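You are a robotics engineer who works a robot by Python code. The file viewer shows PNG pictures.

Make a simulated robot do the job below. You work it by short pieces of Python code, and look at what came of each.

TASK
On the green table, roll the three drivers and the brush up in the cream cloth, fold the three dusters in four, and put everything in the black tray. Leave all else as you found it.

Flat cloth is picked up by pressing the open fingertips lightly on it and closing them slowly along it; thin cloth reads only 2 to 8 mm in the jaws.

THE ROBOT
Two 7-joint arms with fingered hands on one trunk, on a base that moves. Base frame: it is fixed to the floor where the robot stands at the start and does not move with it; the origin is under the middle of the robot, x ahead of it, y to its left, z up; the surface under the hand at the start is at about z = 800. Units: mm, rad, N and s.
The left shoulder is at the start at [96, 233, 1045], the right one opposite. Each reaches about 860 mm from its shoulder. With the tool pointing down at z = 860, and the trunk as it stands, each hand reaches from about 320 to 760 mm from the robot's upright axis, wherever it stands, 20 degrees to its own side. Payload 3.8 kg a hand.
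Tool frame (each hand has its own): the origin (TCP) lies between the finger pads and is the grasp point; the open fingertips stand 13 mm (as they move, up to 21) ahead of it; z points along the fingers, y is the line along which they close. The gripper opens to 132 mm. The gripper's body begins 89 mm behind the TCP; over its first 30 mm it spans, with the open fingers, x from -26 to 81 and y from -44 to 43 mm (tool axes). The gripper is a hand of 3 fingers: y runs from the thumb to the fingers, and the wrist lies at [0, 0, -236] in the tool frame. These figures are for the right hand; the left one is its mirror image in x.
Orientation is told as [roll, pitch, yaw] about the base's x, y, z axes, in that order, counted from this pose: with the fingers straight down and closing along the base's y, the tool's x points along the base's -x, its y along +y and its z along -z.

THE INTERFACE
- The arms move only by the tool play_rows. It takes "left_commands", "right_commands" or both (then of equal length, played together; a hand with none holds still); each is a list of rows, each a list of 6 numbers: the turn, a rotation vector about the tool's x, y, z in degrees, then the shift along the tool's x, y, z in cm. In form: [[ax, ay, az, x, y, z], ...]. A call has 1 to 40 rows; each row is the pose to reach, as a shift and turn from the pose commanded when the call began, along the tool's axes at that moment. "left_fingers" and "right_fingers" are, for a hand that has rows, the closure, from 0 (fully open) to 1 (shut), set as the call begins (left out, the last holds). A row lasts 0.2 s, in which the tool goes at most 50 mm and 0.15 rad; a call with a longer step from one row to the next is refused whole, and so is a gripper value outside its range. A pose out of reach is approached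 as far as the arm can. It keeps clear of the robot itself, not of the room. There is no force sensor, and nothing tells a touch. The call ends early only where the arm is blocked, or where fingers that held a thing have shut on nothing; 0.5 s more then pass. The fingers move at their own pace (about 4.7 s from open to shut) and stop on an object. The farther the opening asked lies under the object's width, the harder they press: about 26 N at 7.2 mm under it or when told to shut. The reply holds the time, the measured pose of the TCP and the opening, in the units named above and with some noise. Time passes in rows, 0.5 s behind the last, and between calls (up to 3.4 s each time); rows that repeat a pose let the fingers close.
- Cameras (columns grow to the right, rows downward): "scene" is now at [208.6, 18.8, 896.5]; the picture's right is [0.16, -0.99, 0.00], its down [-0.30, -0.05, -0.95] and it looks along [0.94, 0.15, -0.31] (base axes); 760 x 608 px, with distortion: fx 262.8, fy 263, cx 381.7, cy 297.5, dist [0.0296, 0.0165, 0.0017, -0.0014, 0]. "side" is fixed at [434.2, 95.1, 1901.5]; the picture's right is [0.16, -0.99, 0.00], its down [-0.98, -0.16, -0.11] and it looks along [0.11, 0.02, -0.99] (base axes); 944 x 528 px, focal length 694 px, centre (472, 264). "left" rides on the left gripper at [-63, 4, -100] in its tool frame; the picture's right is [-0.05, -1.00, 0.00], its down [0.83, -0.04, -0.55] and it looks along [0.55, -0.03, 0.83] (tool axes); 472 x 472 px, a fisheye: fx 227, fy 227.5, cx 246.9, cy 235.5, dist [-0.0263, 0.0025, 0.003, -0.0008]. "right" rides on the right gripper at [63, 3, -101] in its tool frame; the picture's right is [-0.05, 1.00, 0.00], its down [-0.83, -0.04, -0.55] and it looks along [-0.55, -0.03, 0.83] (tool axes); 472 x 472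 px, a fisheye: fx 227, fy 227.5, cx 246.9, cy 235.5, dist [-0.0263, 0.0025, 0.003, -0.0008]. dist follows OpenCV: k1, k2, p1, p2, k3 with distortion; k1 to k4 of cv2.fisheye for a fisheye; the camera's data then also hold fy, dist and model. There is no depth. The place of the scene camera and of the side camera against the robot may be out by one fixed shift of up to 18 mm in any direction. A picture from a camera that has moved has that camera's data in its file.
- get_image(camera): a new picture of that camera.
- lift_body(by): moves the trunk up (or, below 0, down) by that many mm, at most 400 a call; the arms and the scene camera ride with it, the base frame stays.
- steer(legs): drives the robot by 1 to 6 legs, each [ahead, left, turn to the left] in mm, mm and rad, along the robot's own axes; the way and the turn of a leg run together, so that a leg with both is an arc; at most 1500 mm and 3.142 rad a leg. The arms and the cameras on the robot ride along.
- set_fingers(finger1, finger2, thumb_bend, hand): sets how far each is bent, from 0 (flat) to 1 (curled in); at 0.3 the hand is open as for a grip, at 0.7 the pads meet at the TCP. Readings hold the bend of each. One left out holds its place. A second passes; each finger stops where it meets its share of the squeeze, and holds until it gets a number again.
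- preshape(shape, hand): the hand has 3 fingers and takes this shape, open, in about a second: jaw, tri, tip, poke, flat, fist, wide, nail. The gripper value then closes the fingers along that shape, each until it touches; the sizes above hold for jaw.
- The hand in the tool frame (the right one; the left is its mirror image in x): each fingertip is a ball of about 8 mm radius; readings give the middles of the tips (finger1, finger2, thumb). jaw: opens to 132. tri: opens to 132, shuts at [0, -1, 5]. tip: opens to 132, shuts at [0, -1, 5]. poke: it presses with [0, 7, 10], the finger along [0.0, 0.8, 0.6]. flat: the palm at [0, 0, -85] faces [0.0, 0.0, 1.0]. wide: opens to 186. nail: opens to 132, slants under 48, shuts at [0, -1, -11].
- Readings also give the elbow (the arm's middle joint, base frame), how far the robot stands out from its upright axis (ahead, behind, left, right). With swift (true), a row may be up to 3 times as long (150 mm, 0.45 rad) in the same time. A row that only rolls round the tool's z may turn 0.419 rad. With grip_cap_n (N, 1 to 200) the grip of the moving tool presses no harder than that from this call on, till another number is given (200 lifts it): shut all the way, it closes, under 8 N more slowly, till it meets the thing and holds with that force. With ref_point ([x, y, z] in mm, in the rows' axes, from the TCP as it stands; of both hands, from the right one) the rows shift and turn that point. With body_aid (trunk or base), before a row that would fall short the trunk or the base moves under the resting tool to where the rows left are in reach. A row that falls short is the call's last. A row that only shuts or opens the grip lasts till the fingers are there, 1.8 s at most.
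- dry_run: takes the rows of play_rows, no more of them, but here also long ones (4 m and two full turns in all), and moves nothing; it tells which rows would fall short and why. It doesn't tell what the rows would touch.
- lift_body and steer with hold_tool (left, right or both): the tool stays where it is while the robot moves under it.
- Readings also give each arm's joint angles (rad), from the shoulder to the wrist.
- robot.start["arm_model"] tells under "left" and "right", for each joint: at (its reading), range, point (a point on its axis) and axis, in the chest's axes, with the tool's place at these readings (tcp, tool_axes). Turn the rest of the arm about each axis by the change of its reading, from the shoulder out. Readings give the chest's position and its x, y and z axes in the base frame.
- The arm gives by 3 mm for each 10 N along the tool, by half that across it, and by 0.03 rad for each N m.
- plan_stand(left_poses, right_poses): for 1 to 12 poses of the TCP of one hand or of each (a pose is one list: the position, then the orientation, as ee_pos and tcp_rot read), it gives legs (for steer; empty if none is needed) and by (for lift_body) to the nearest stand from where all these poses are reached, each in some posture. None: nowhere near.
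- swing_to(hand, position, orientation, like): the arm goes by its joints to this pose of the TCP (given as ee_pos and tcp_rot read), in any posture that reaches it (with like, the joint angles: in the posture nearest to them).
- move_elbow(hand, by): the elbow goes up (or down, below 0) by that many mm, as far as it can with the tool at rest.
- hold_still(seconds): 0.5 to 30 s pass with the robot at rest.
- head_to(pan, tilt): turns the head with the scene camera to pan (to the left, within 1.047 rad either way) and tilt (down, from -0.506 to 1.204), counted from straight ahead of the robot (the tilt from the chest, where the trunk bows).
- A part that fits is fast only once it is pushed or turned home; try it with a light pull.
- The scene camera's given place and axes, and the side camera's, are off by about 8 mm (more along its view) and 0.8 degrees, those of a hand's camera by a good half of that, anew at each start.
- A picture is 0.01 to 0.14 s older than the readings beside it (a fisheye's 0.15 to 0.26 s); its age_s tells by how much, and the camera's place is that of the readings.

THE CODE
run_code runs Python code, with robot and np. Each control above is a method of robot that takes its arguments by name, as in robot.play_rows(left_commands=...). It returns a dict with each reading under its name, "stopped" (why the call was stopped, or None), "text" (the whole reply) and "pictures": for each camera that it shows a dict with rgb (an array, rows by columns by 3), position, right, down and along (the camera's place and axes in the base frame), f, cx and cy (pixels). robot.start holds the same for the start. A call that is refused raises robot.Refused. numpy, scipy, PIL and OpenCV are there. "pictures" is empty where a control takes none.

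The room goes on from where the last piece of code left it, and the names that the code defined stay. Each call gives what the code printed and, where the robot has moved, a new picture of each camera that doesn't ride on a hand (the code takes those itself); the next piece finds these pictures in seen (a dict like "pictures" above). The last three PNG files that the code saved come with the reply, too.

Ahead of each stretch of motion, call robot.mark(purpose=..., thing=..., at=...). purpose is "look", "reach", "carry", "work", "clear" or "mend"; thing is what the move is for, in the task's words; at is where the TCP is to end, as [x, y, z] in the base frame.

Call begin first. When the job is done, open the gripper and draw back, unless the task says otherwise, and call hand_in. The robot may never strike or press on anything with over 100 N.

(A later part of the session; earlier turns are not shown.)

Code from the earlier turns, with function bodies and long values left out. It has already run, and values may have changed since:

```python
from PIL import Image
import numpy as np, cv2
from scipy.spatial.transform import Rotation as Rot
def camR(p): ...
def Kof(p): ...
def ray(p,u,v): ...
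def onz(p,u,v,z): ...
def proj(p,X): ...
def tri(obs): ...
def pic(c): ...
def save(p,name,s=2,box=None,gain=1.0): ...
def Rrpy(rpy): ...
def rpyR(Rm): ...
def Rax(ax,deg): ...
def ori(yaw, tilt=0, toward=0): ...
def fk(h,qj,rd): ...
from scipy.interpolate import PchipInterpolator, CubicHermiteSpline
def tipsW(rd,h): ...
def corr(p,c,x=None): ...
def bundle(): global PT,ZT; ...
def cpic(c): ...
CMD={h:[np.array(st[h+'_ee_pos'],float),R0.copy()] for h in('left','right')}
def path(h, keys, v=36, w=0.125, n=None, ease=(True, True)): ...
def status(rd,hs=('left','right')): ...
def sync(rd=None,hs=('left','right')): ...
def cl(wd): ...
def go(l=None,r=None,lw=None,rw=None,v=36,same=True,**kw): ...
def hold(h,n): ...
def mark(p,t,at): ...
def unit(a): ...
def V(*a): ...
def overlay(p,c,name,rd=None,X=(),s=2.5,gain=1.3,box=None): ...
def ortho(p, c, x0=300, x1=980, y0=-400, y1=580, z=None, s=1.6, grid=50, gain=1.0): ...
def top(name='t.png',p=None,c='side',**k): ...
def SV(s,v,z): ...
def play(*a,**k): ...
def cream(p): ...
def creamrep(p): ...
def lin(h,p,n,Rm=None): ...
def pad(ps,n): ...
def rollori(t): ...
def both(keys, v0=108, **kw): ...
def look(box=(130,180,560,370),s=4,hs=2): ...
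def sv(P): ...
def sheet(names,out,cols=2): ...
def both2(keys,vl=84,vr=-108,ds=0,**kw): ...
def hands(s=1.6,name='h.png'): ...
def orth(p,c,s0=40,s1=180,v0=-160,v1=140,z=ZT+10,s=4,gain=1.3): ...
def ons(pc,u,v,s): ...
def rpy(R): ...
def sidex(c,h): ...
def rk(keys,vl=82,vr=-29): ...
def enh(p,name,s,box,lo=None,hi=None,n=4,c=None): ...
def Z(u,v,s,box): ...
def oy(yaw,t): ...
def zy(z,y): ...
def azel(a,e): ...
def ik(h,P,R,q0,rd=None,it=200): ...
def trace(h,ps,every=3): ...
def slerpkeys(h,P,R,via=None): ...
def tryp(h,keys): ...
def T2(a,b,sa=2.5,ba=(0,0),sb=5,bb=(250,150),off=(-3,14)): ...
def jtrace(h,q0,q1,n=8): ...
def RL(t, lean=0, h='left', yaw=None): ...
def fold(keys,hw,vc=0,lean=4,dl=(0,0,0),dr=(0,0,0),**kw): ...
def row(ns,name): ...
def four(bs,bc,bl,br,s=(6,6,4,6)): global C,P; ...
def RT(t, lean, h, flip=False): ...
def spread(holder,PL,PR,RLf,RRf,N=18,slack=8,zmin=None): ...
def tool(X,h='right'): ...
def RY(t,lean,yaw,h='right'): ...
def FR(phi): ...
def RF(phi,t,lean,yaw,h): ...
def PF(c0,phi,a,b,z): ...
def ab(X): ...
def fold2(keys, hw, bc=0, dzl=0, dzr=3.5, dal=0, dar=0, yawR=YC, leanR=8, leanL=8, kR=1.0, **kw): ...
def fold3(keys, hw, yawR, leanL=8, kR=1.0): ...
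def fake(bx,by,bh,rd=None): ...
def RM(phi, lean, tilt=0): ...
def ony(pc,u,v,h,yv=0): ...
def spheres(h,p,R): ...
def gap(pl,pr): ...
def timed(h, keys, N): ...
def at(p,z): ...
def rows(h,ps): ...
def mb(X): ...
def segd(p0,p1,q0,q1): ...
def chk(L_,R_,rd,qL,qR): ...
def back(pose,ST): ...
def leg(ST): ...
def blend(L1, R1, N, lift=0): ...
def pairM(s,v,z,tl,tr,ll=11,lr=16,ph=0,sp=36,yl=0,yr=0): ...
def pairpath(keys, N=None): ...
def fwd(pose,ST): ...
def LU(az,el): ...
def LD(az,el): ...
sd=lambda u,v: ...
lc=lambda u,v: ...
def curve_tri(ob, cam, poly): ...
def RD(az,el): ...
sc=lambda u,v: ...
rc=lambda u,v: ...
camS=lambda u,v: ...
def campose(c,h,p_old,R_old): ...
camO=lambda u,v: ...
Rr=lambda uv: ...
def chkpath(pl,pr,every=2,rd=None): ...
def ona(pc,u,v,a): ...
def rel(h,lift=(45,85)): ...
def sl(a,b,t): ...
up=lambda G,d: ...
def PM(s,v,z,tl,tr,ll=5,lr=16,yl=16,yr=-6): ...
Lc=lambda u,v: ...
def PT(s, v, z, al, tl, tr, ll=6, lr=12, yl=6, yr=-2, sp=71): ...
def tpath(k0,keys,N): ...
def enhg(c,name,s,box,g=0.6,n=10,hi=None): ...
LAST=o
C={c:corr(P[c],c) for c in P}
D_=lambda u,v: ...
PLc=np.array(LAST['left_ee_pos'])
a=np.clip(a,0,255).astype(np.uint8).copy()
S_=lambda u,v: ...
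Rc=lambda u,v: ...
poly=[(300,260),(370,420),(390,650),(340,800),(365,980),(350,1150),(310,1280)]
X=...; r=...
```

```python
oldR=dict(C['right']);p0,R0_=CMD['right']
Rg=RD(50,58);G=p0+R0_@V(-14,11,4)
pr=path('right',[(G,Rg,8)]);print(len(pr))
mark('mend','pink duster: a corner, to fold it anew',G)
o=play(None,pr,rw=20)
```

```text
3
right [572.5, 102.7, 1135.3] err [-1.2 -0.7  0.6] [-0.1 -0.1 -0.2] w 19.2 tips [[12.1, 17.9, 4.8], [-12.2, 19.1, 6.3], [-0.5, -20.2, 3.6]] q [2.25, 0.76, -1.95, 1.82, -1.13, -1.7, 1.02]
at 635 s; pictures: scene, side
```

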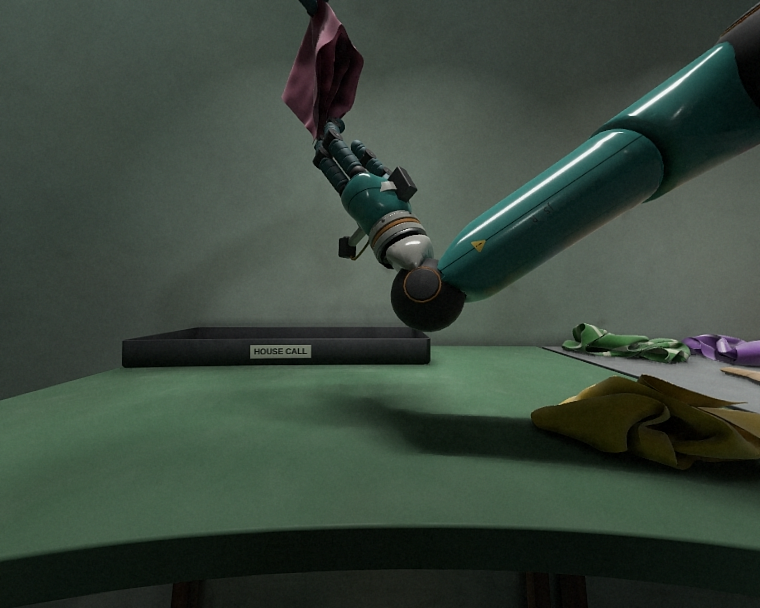

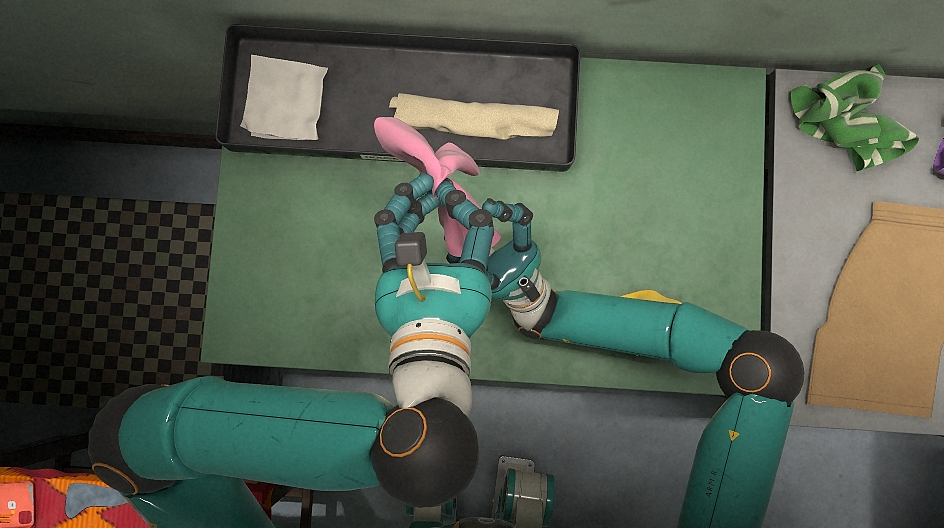

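```python
P={c:pic(c) for c in('scene','side','left','right')};C={c:corr(P[c],c) for c in P}
bR=(200,120,310,250)
enhg('right','a.png',9,bR,g=.9,n=14,hi=80)
enhg('scene','b.png',14,(305,90,375,165),g=.8,n=14,hi=95)
for X in [V(593,124,1161),V(600,128,1165),V(600,155,1152),V(608,146,1156),V(584,119,1158)]: print(tool(X),np.round((proj(C['right'],X)[0]-bR[:2])*9))
```

```text
[11.4 -2.  37.4] [490. 610.]
[15.7 -4.8 44.8] [449. 523.]
[40.  12.7 44.8] [675. 199.]
[36.5  0.8 47.2] [509. 245.]
[ 4.8  1.7 29.8] [548. 734.]
at 635 s; pictures: a.png, b.png
```

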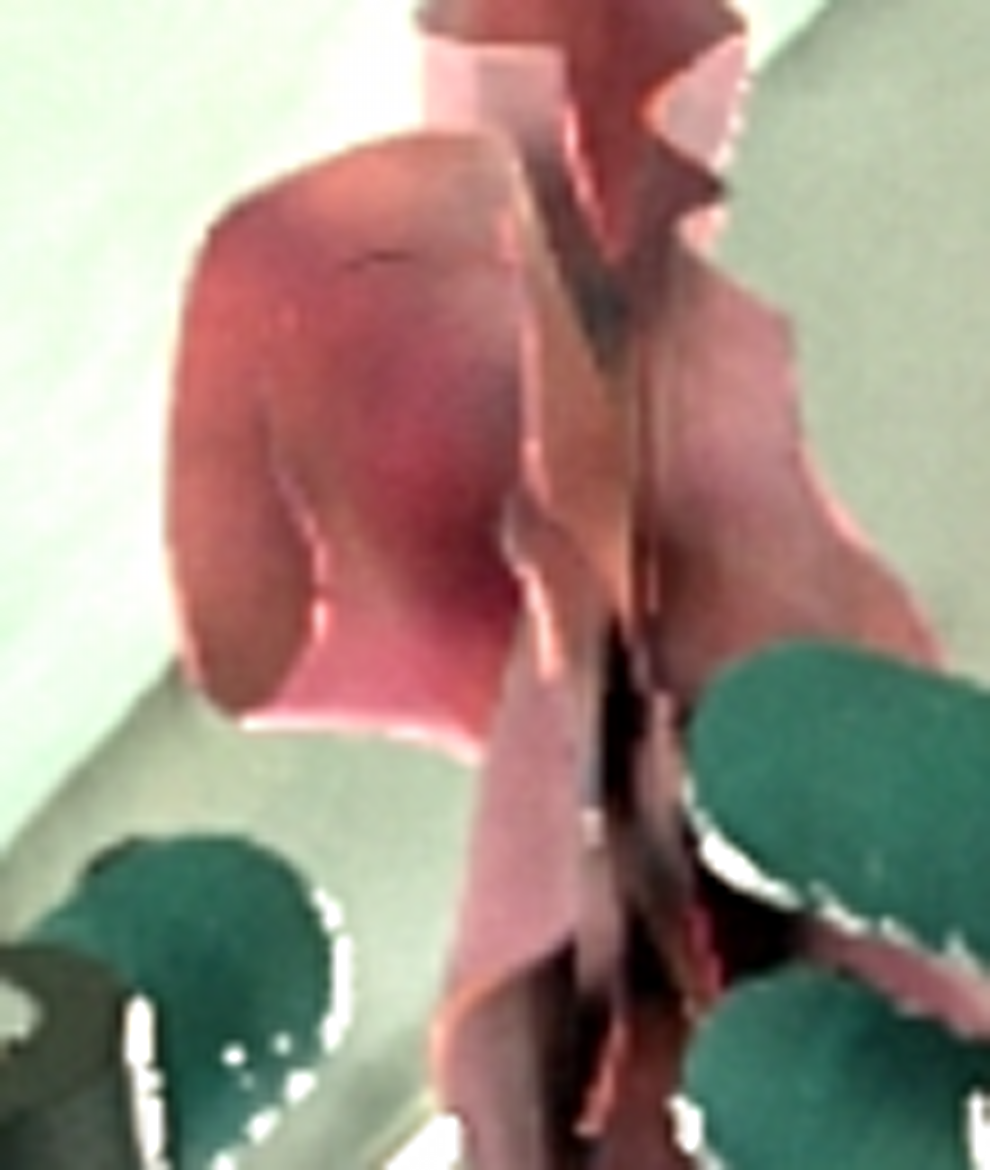

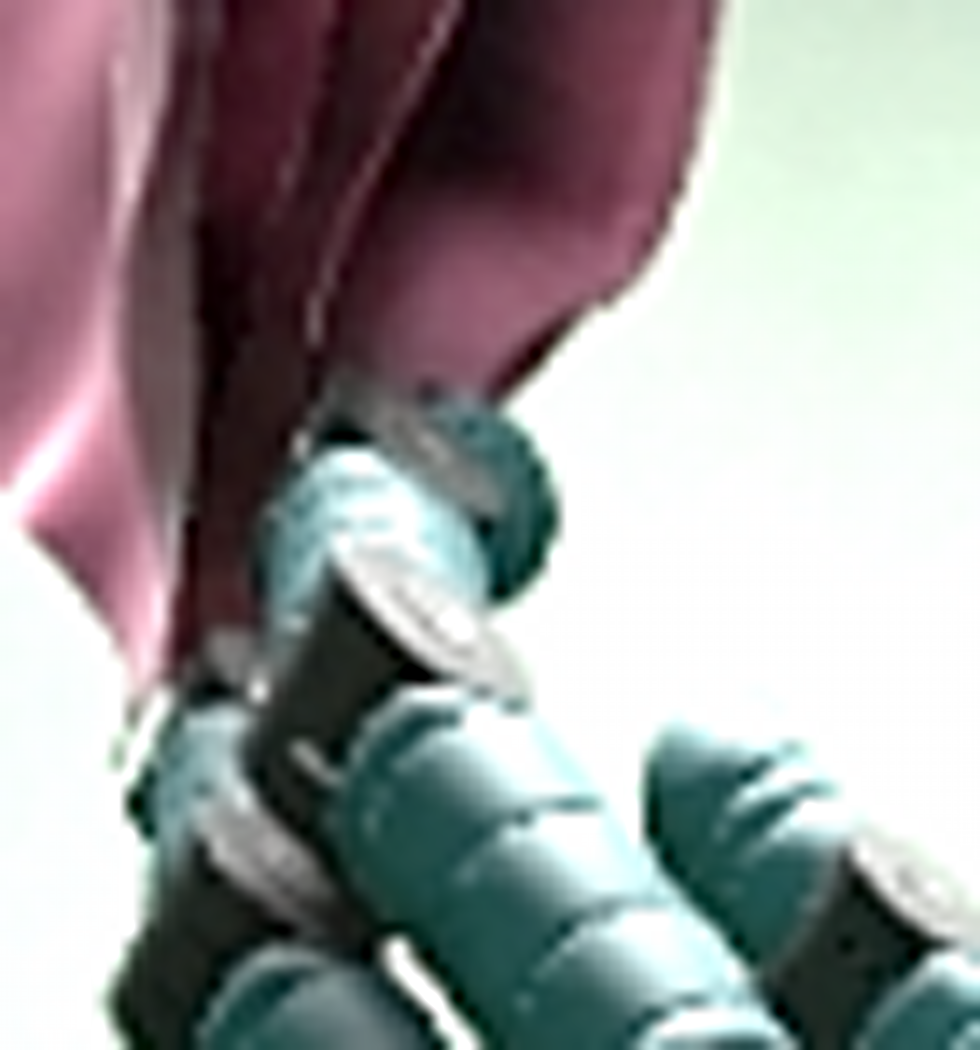

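```python
Ro=lambda u,v:(oldR,*Z(u,v,12,(250,135)));Rn=lambda u,v:(C['right'],*Z(u,v,9,bR))
print(np.round(oldR['position']),np.round(C['right']['position']))
for n,a,b in [('kink',(325,1110),(575,940)),('streak end',(295,725),(550,680)),('streak start',(235,600),(510,550)),('bend',(160,1180),(450,1012)),('oL',(497,240),(700,245)),('lobe',(270,110),(505,140))]:
    X,r=tri([Ro(*a),Rn(*b)]);print(n,np.round(X),tool(X),np.round(r,1),'L',round(np.linalg.norm(X-PLc)),'scene',np.round((proj(C['scene'],X)[0]-(305,90))*16))
```

```text
[ 605.  120. 1007.] [ 576.  103. 1014.]
kink [ 574.  109. 1178.] [-17.6   2.9  39.1] [0.3 0.3] L 126 scene [581. 338.]
streak end [ 589.  127. 1196.] [-6.8  2.9 67. ] [0.2 0.2] L 110 scene [410. 257.]
streak start [ 598.  132. 1181.] [ 8.2 -1.  59.4] [0.6 0.6] L 126 scene [394. 504.]
bend [ 578.   98. 1185.] [-25.9  -7.6  42.3] [0.4 0.4] L 123 scene [723. 281.]
oL [ 599.  157. 1165.] [34.3 14.6 56.5] [0.8 0.8] L 144 scene [114. 716.]
lobe [ 614.  153. 1157.] [43.9  0.5 53. ] [0.2 0.2] L 155 scene [217. 904.]
at 635 s; pictures: none, as the robot has not moved
```

```python
p1=np.array(LAST['right_ee_pos']);R1=Rrpy(LAST['right_tcp_rot'])
def ony(ob,y,h='right'):
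    p1=np.array(LAST[h+'_ee_pos']);R1=Rrpy(LAST[h+'_tcp_rot']);o,d=ray(*ob);t=(y-(o-p1)@R1[:,1])/(d@R1[:,1]);return o+t*d
for du,dv in [(45,55),(30,30),(20,70)]:
  print(du,dv)
  for n,uv,y in [('tip',(490,720),1.5),('edge',(545,505),3),('kink',(620,415),3),('side',(412,598),0),('inner e',(350,630),7),('inner e2',(362,480),7),('inner tip',(275,890),2)]:
    X=ony(S_(uv[0]-du,uv[1]-dv),y);print('  ',n,tool(X),'L',round(np.linalg.norm(X-PLc)),np.round((proj(C['right'],X)[0]-bR[:2])*9))
```

```text
45 55
   tip [ 9.6  1.5 38.6] L 142 [539. 625.]
   edge [-5.8  3.  43.5] L 129 [562. 781.]
   kink [-15.9   3.   39.8] L 127 [567. 915.]
   side [12.3  0.  60.2] L 128 [509. 499.]
   inner e [14.9  7.  54.4] L 132 [597. 488.]
   inner e2 [ 6.9  7.  63. ] L 121 [593. 545.]
   inner tip [38.4  2.  55.3] L 149 [521. 201.]
30 30
   tip [ 9.3  1.5 34.9] L 144 [541. 647.]
   edge [-6.   3.  39.9] L 131 [564. 804.]
   kink [-16.1   3.   36.3] L 130 [569. 939.]
   side [12.  -0.  56.4] L 130 [510. 517.]
   inner e [14.6  7.  50.5] L 135 [601. 507.]
   inner e2 [ 6.6  7.  59.2] L 123 [596. 563.]
   inner tip [38.   2.  51.3] L 152 [523. 215.]
20 70
   tip [ 6.6  1.5 36.4] L 142 [541. 674.]
   edge [-8.6  3.  41.2] L 129 [564. 825.]
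   kink [-18.5   3.   37.6] L 127 [569. 958.]
   side [ 9.2  0.  57.8] L 127 [511. 543.]
   inner e [11.8  7.  51.9] L 132 [600. 534.]
   inner e2 [ 3.9  7.  60.5] L 120 [596. 588.]
   inner tip [35.   2.  52.8] L 148 [525. 249.]
at 635 s; pictures: none, as the robot has not moved
```

```python
p0,R0_=CMD['right'];G=np.array(LAST['right_ee_pos'])+R0_@V(-7,1.5,47)
pr=path('right',[(G,R0_,12)]);print(len(pr))
mark('mend','pink duster: a corner, to fold it anew',G)
o=play(None,pr,rw=16)
P={c:pic(c) for c in('scene','side','left','right')};C={c:corr(P[c],c) for c in P}
bR=(195,130,305,280)
enhg('right','a.png',8,bR,g=.9,n=10,hi=80)
enhg('scene','b.png',11,(295,60,375,160),g=.8,n=10,hi=95)
```

```text
4
right [582.7, 118.0, 1179.0] err [-0.8 -0.2  0.1] [ 0.  -0.1 -0.2] w 16.4 tips [[11.7, 16.8, 5.1], [-12.7, 15.8, 5.2], [0.2, -17.8, 4.2]] q [2.3, 0.76, -1.9, 1.78, -1.06, -1.61, 1.04]
at 636 s; pictures: scene, side, a.png, b.png
```

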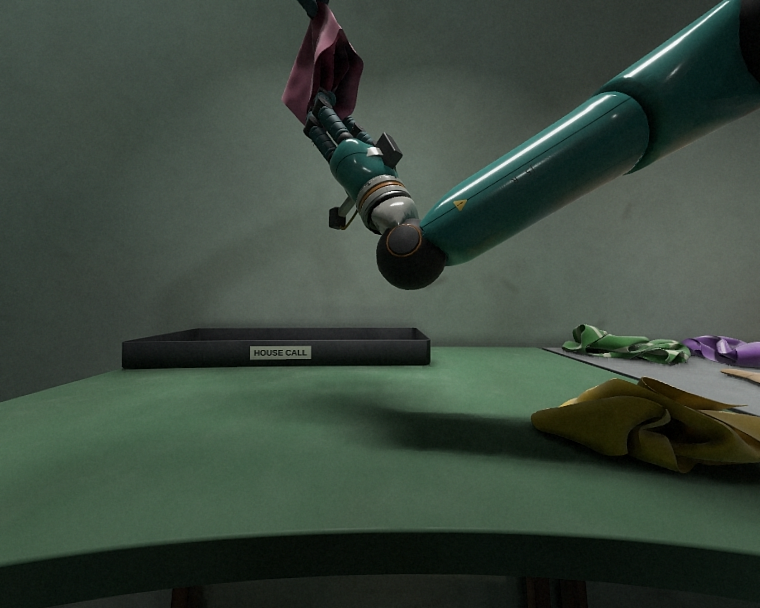

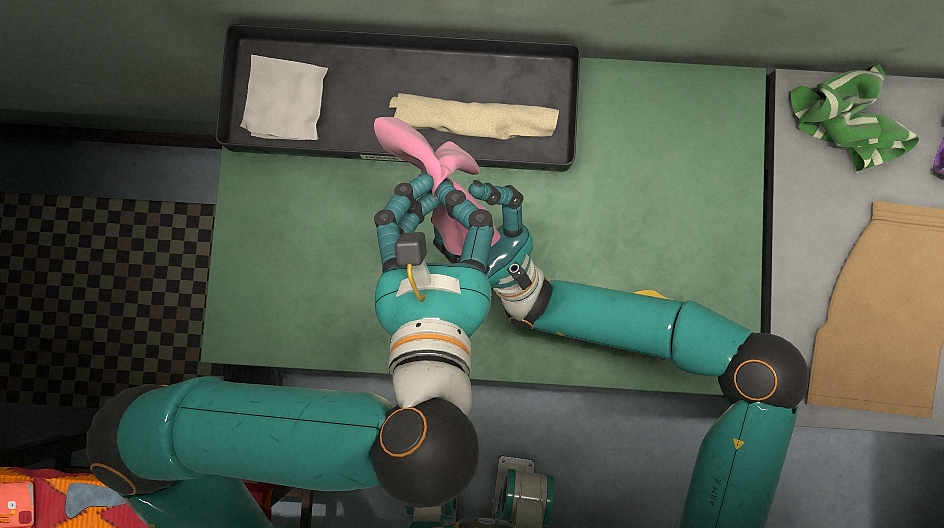

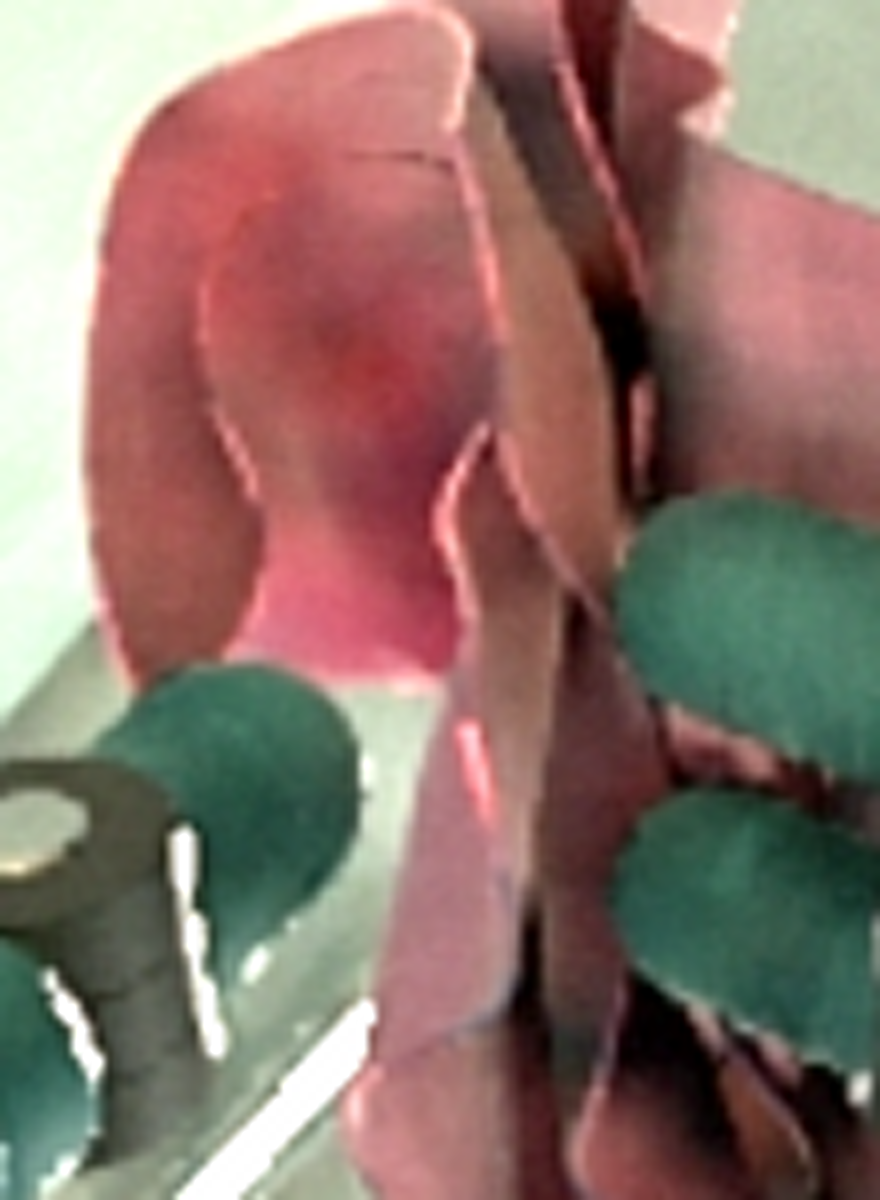

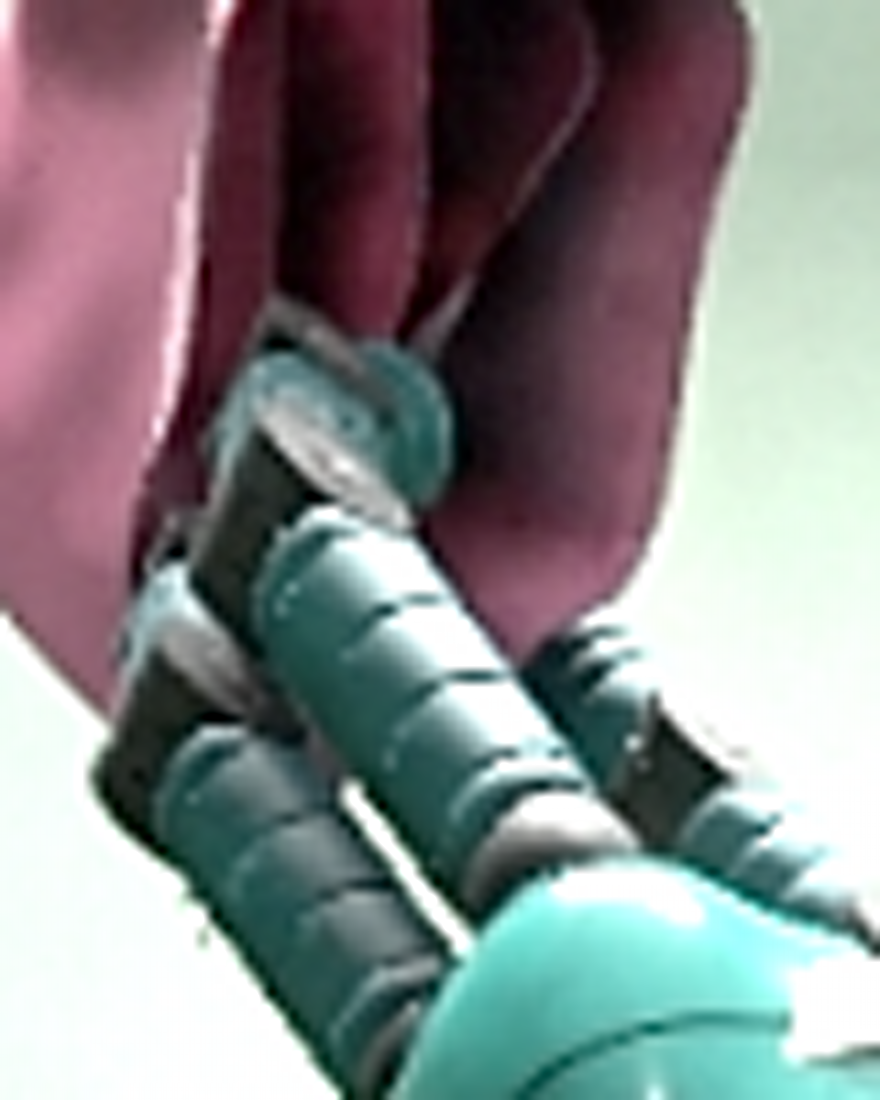

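```python
p1=np.array(LAST['right_ee_pos']);R1=Rrpy(LAST['right_tcp_rot'])
for t in [(15,0,-11),(0,1.5,-6),(-10.6,1.4,-8),(18,-1.5,11),(0,0,5)]: print(t,np.round((proj(C['right'],p1+R1@V(*t))[0]-bR[:2])*8))
X,r=tri([(oldR,*Z(325,1110,12,(250,135))),(C['right'],*Z(510,1015,8,bR))]);print('kink',tool(X),r)
p0,R0_=CMD['right']
o=play(None,[(p0,R0_)]*4,rw=0,grip_cap_n=20)
enhg('right','a.png',8,bR,g=.9,n=10,hi=80)
```

```text
(15, 0, -11) [516. 704.]
(0, 1.5, -6) [543. 871.]
(-10.6, 1.4, -8) [ 546. 1021.]
(18, -1.5, 11) [479. 507.]
(0, 0, 5) [514. 782.]
kink [  1.   -1.1 -20.7] [0.41947498034492786, 0.4194749803448908]
right [582.5, 118.1, 1178.9] err [-1.  -0.1  0. ] [ 0.  -0.1 -0.2] w 0.0 tips [[11.8, 2.4, 4.8], [-11.8, 3.8, 6.5], [-0.4, -4.7, 4.4]] q [2.3, 0.76, -1.9, 1.79, -1.06, -1.61, 1.04]
at 638 s; pictures: scene, side, a.png
```

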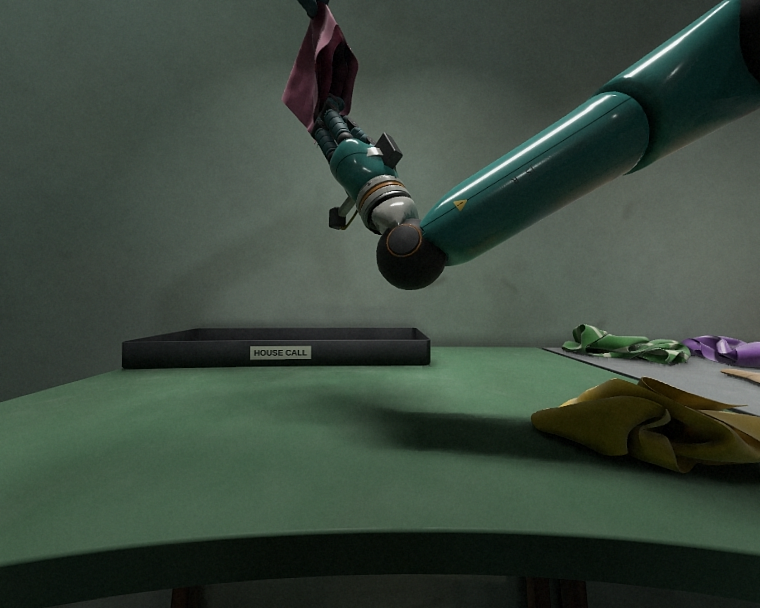

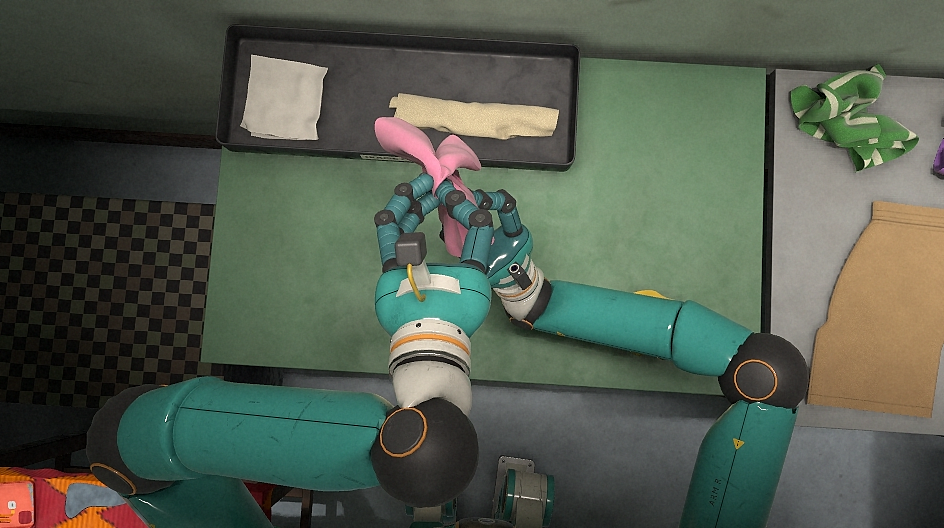

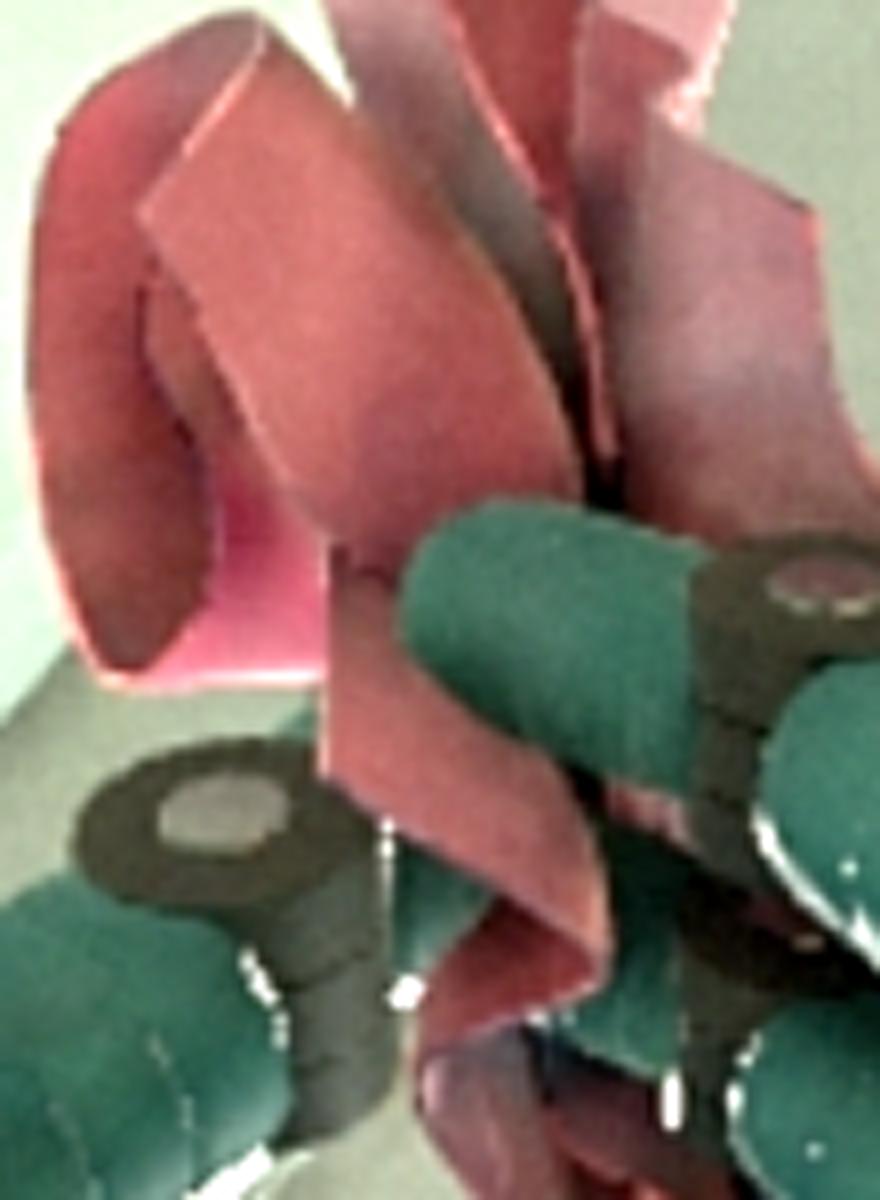

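```python
pR0=CMD['right'][0].copy();pL0,RL0=CMD['left'][0].copy(),CMD['left'][1].copy();d0=pL0-pR0;print(d0,np.linalg.norm(d0))
RLe=Rax([0,0,1],-42)@RL0
N=22;pl=[];pr=[]
for i in range(1,N+1):
    u=i/N;e=0.75*u+0.25*(3*u*u-2*u**3)
    el=58-140*e;pR=pR0+(V(556,52,1152)-pR0)*e+V(0,0,18)*np.sin(np.pi*e)
    dd=np.interp(e,[0,.33,.66,1],[0,1,2,3]);K=[d0,118*azel(85,52),116*azel(78,8),114*azel(80,-32)]
    d=PchipInterpolator([0,1,2,3],np.array(K))(dd);d*=min(np.linalg.norm(d0),121)/np.linalg.norm(d) if i>1 else 1
    pr.append((pR,RD(50,el)));pl.append((pR+d,sl(RL0,RLe,e)))
print(gap(pl,pr));chkpath(pl,pr,3);print(np.round(pl[-1][0]));o=play(pl,pr,dry=True)
```

```text
[-23.5  16.8 121.1] 124.5381725178748
[83, 81, 82, 83, 80, 78, 75, 72, 69, 66, 59, 51, 44, 39, 36, 34, 33, 33, 34, 36, 38, 41]
2 d 121 Lq4 1.61 q6 1.75 e 0.000 | Rq4 2.03 e 0.000 | arms 351 hands 82 q7 [-0.3  1. ] Rq6 -1.38
5 d 121 Lq4 1.65 q6 1.66 e 0.000 | Rq4 2.20 e 0.000 | arms 332 hands 78 q7 [-0.5  0.9] Rq6 -1.04
8 d 121 Lq4 1.72 q6 1.55 e 0.000 | Rq4 2.20 e 0.000 | arms 310 hands 69 q7 [-0.6  0.8] Rq6 -0.60
11 d 121 Lq4 1.83 q6 1.40 e 0.000 | Rq4 2.04 e 0.000 | arms 291 hands 51 q7 [-0.6 -0.5] Rq6 -0.47
14 d 121 Lq4 1.95 q6 1.25 e 0.000 | Rq4 1.77 e 0.000 | arms 280 hands 36 q7 [-0.7 -1.1] Rq6 -0.86
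17 d 121 Lq4 2.04 q6 1.11 e 0.000 | Rq4 1.45 e 0.000 | arms 273 hands 33 q7 [-0.7 -1.3] Rq6 -1.26
20 d 121 Lq4 2.12 q6 0.99 e 0.000 | Rq4 1.13 e 0.000 | arms 267 hands 38 q7 [-0.7 -1.4] Rq6 -1.60
21 d 121 Lq4 2.14 q6 0.96 e 0.000 | Rq4 1.02 e 0.000 | arms 265 hands 41 q7 [-0.7 -1.5] Rq6 -1.70
[ 574.  153. 1088.]
every row is in reach
left fingertips at the last pose, as now bent (base frame): [[587.0, 157.0, 1095.0], [575.0, 158.0, 1074.0], [573.0, 146.0, 1087.0]]
right fingertips at the last pose, as now bent (base frame): [[547.0, 45.0, 1146.0], [561.0, 64.0, 1148.0], [559.0, 49.0, 1148.0]]
at 638 s; pictures: scene, side
```

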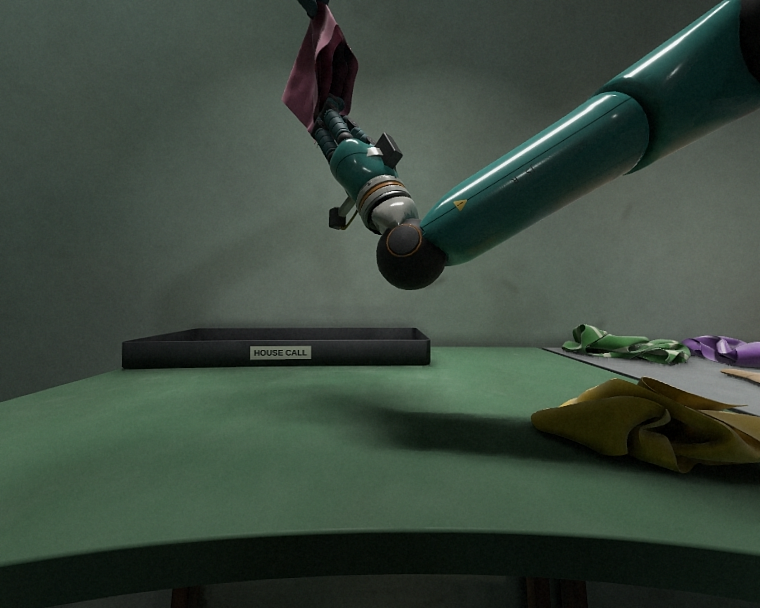

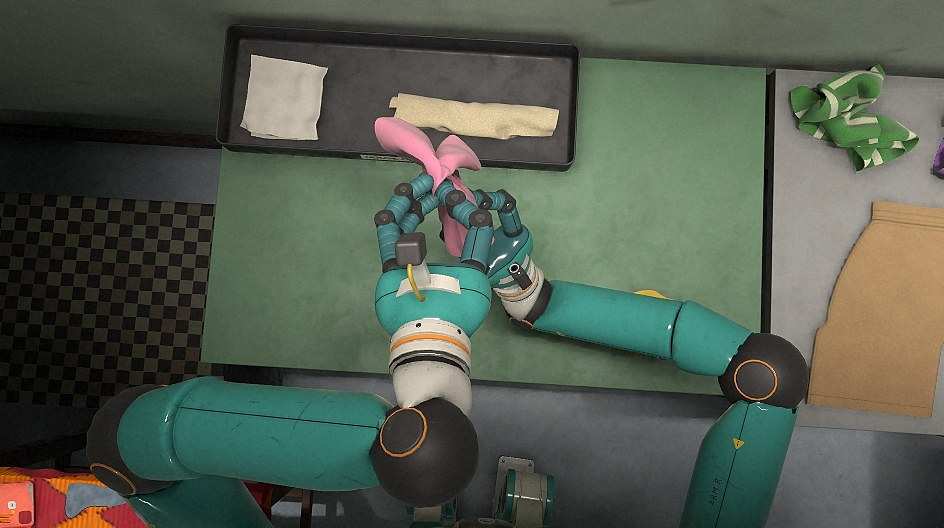

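```python
mark('mend','pink duster: hang it from the corner',pr[-1][0])
o=play(pl,pr)
p,R=CMD['left'];Lw=(V(520,185,985),LD(-68,-12))
print(np.degrees(Rot.from_matrix(Lw[1]@R.T).magnitude()))
pl=timed('left',[(3,p+V(0,0,-3),R),(7,p+V(-22,38,4),sl(R,Lw[1],.12))],7)
o=play(pl,None,lw=30)
```

```text
left [573.5, 152.5, 1088.4] err [-0.3 -0.6  0.5] [-0.  -0.2  0.2] w 0.0 tips [[-12.0, 8.7, 3.5], [11.6, 6.3, 5.9], [-0.2, -6.1, 3.9]] q [2.14, 1.46, -1.03, 2.14, -1.73, 0.97, -0.73]
right [554.9, 52.0, 1152.3] err [-1.1  0.   0.3] [ 0.3 -0.1  0. ] w 0.0 tips [[12.5, -1.8, 4.0], [-12.2, 3.3, 7.0], [0.7, -3.5, 4.3]] q [2.74, 0.71, -1.44, 1.03, 2.09, -1.84, -1.36]
161.203749658567
left [551.2, 190.5, 1091.9] err [-0.6 -0.6  0. ] [-0.1  0.1  0. ] w 31.6 tips [[-11.9, 23.0, 5.4], [12.4, 22.5, 5.5], [0.1, -25.1, 3.6]] q [2.11, 1.58, -0.97, 2.1, -1.43, 0.99, -0.67]
at 646 s; pictures: scene, side
```

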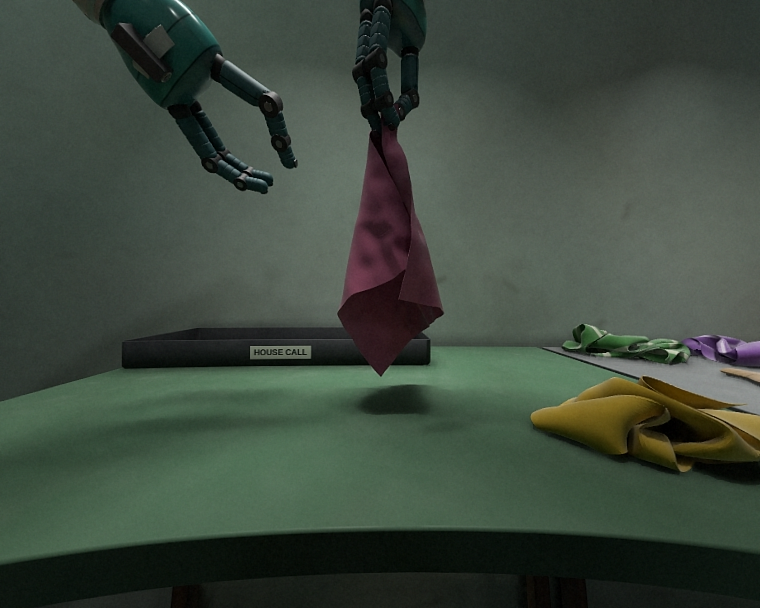

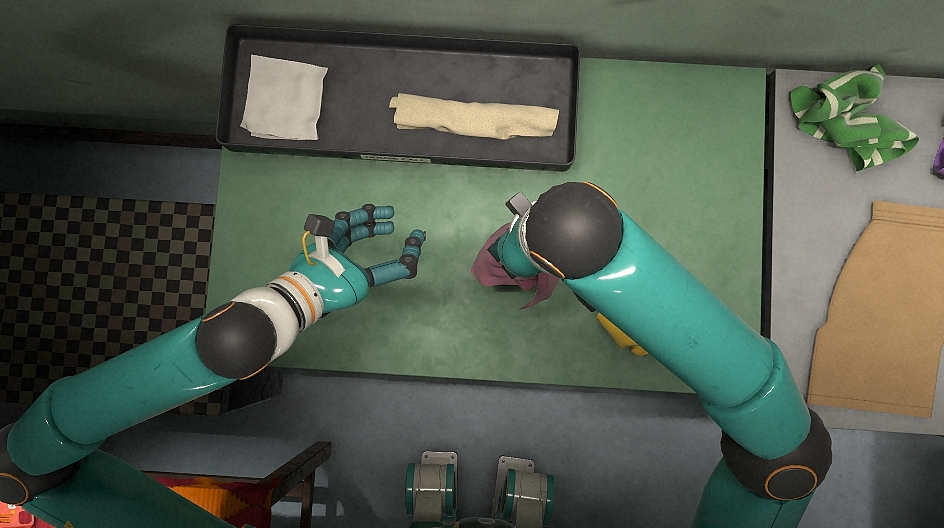

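```python
four((400,150,600,330),(300,110,460,400),(100,100,400,400),(120,40,380,340),s=(4,3.5,3,3))
```

```text
at 649 s; pictures: a.png, b.png
```

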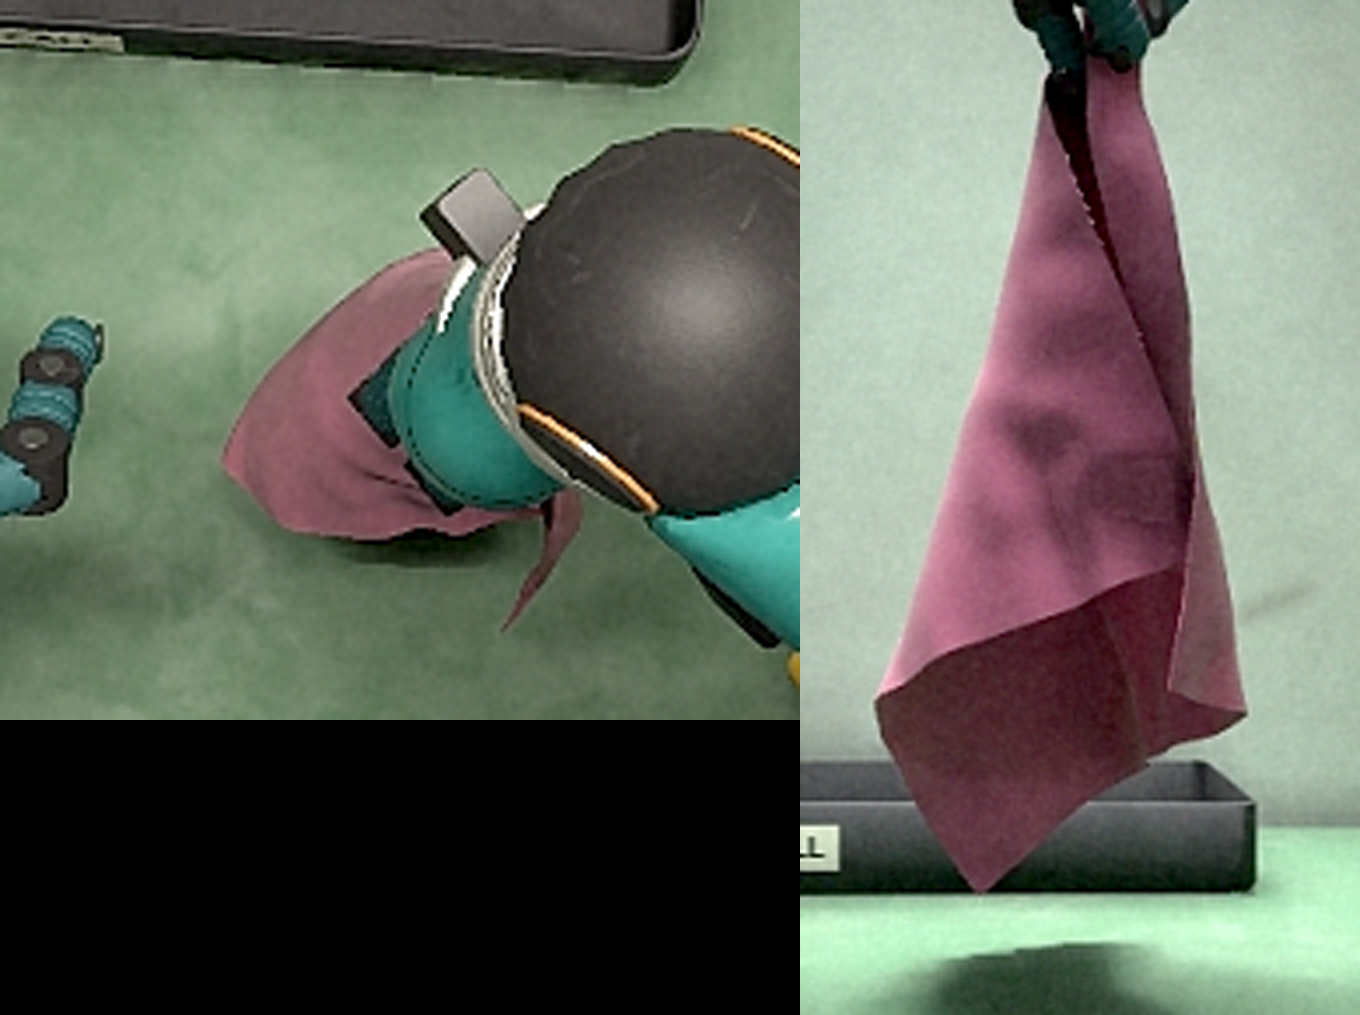

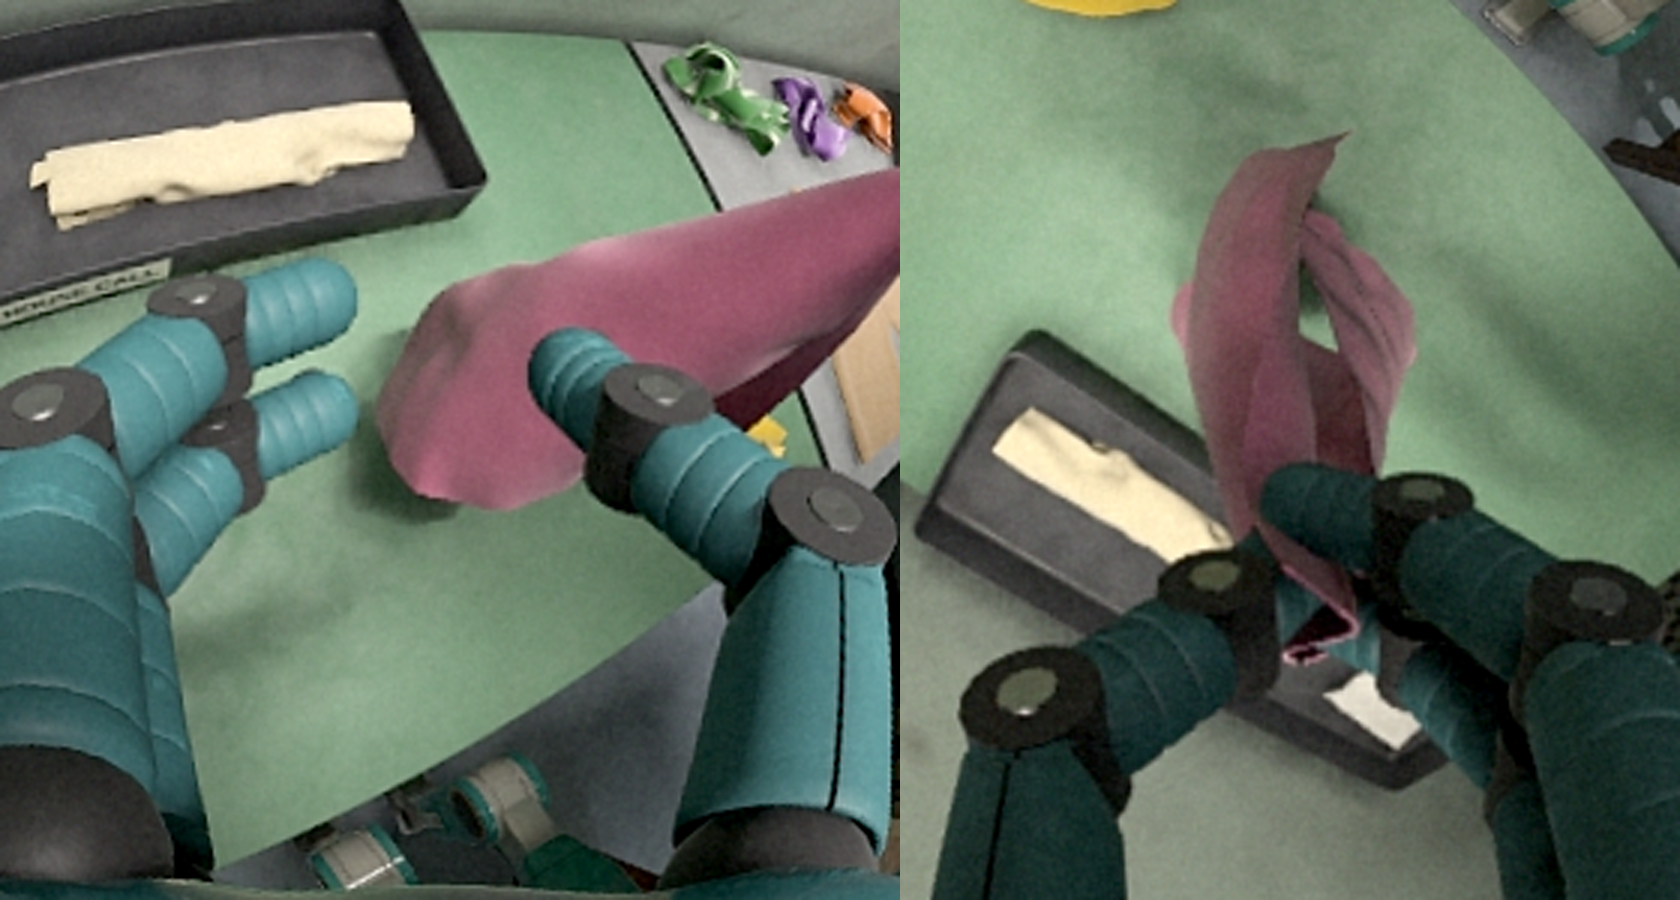

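```python
XD,r=tri([(C['scene'],405,307),(C['side'],525.3,307.7),(C['right'],270.4,83.4)]);print('corner',XD,np.round(r,1))
XF,r=tri([(C['scene'],427.5,313.4),(C['side'],545,277)]);print('fold',XF,np.round(r,1))
XX,r=tri([(C['scene'],409.5,271),(C['side'],536,278)]);print('x-flap corner?',XX,np.round(r,1))
enh(P['side'],'a.png',14,(505,255,565,320),n=6,c='side');enh(P['scene'],'b.png',10,(380,220,450,335),n=6,c='scene')
print(CMD['right'][0],CMD['left'][0])
```

```text
corner [494.1  24.1 926.4] [1.7 2.1 1.5]
fold [540.5  -0.1 917.1] [0.9 0.9]
x-flap corner? [532.2  18.8 966.4] [1.6 1.6]
[ 556.   52. 1152.] [ 551.8  191.1 1091.9]
at 653 s; pictures: a.png, b.png
```

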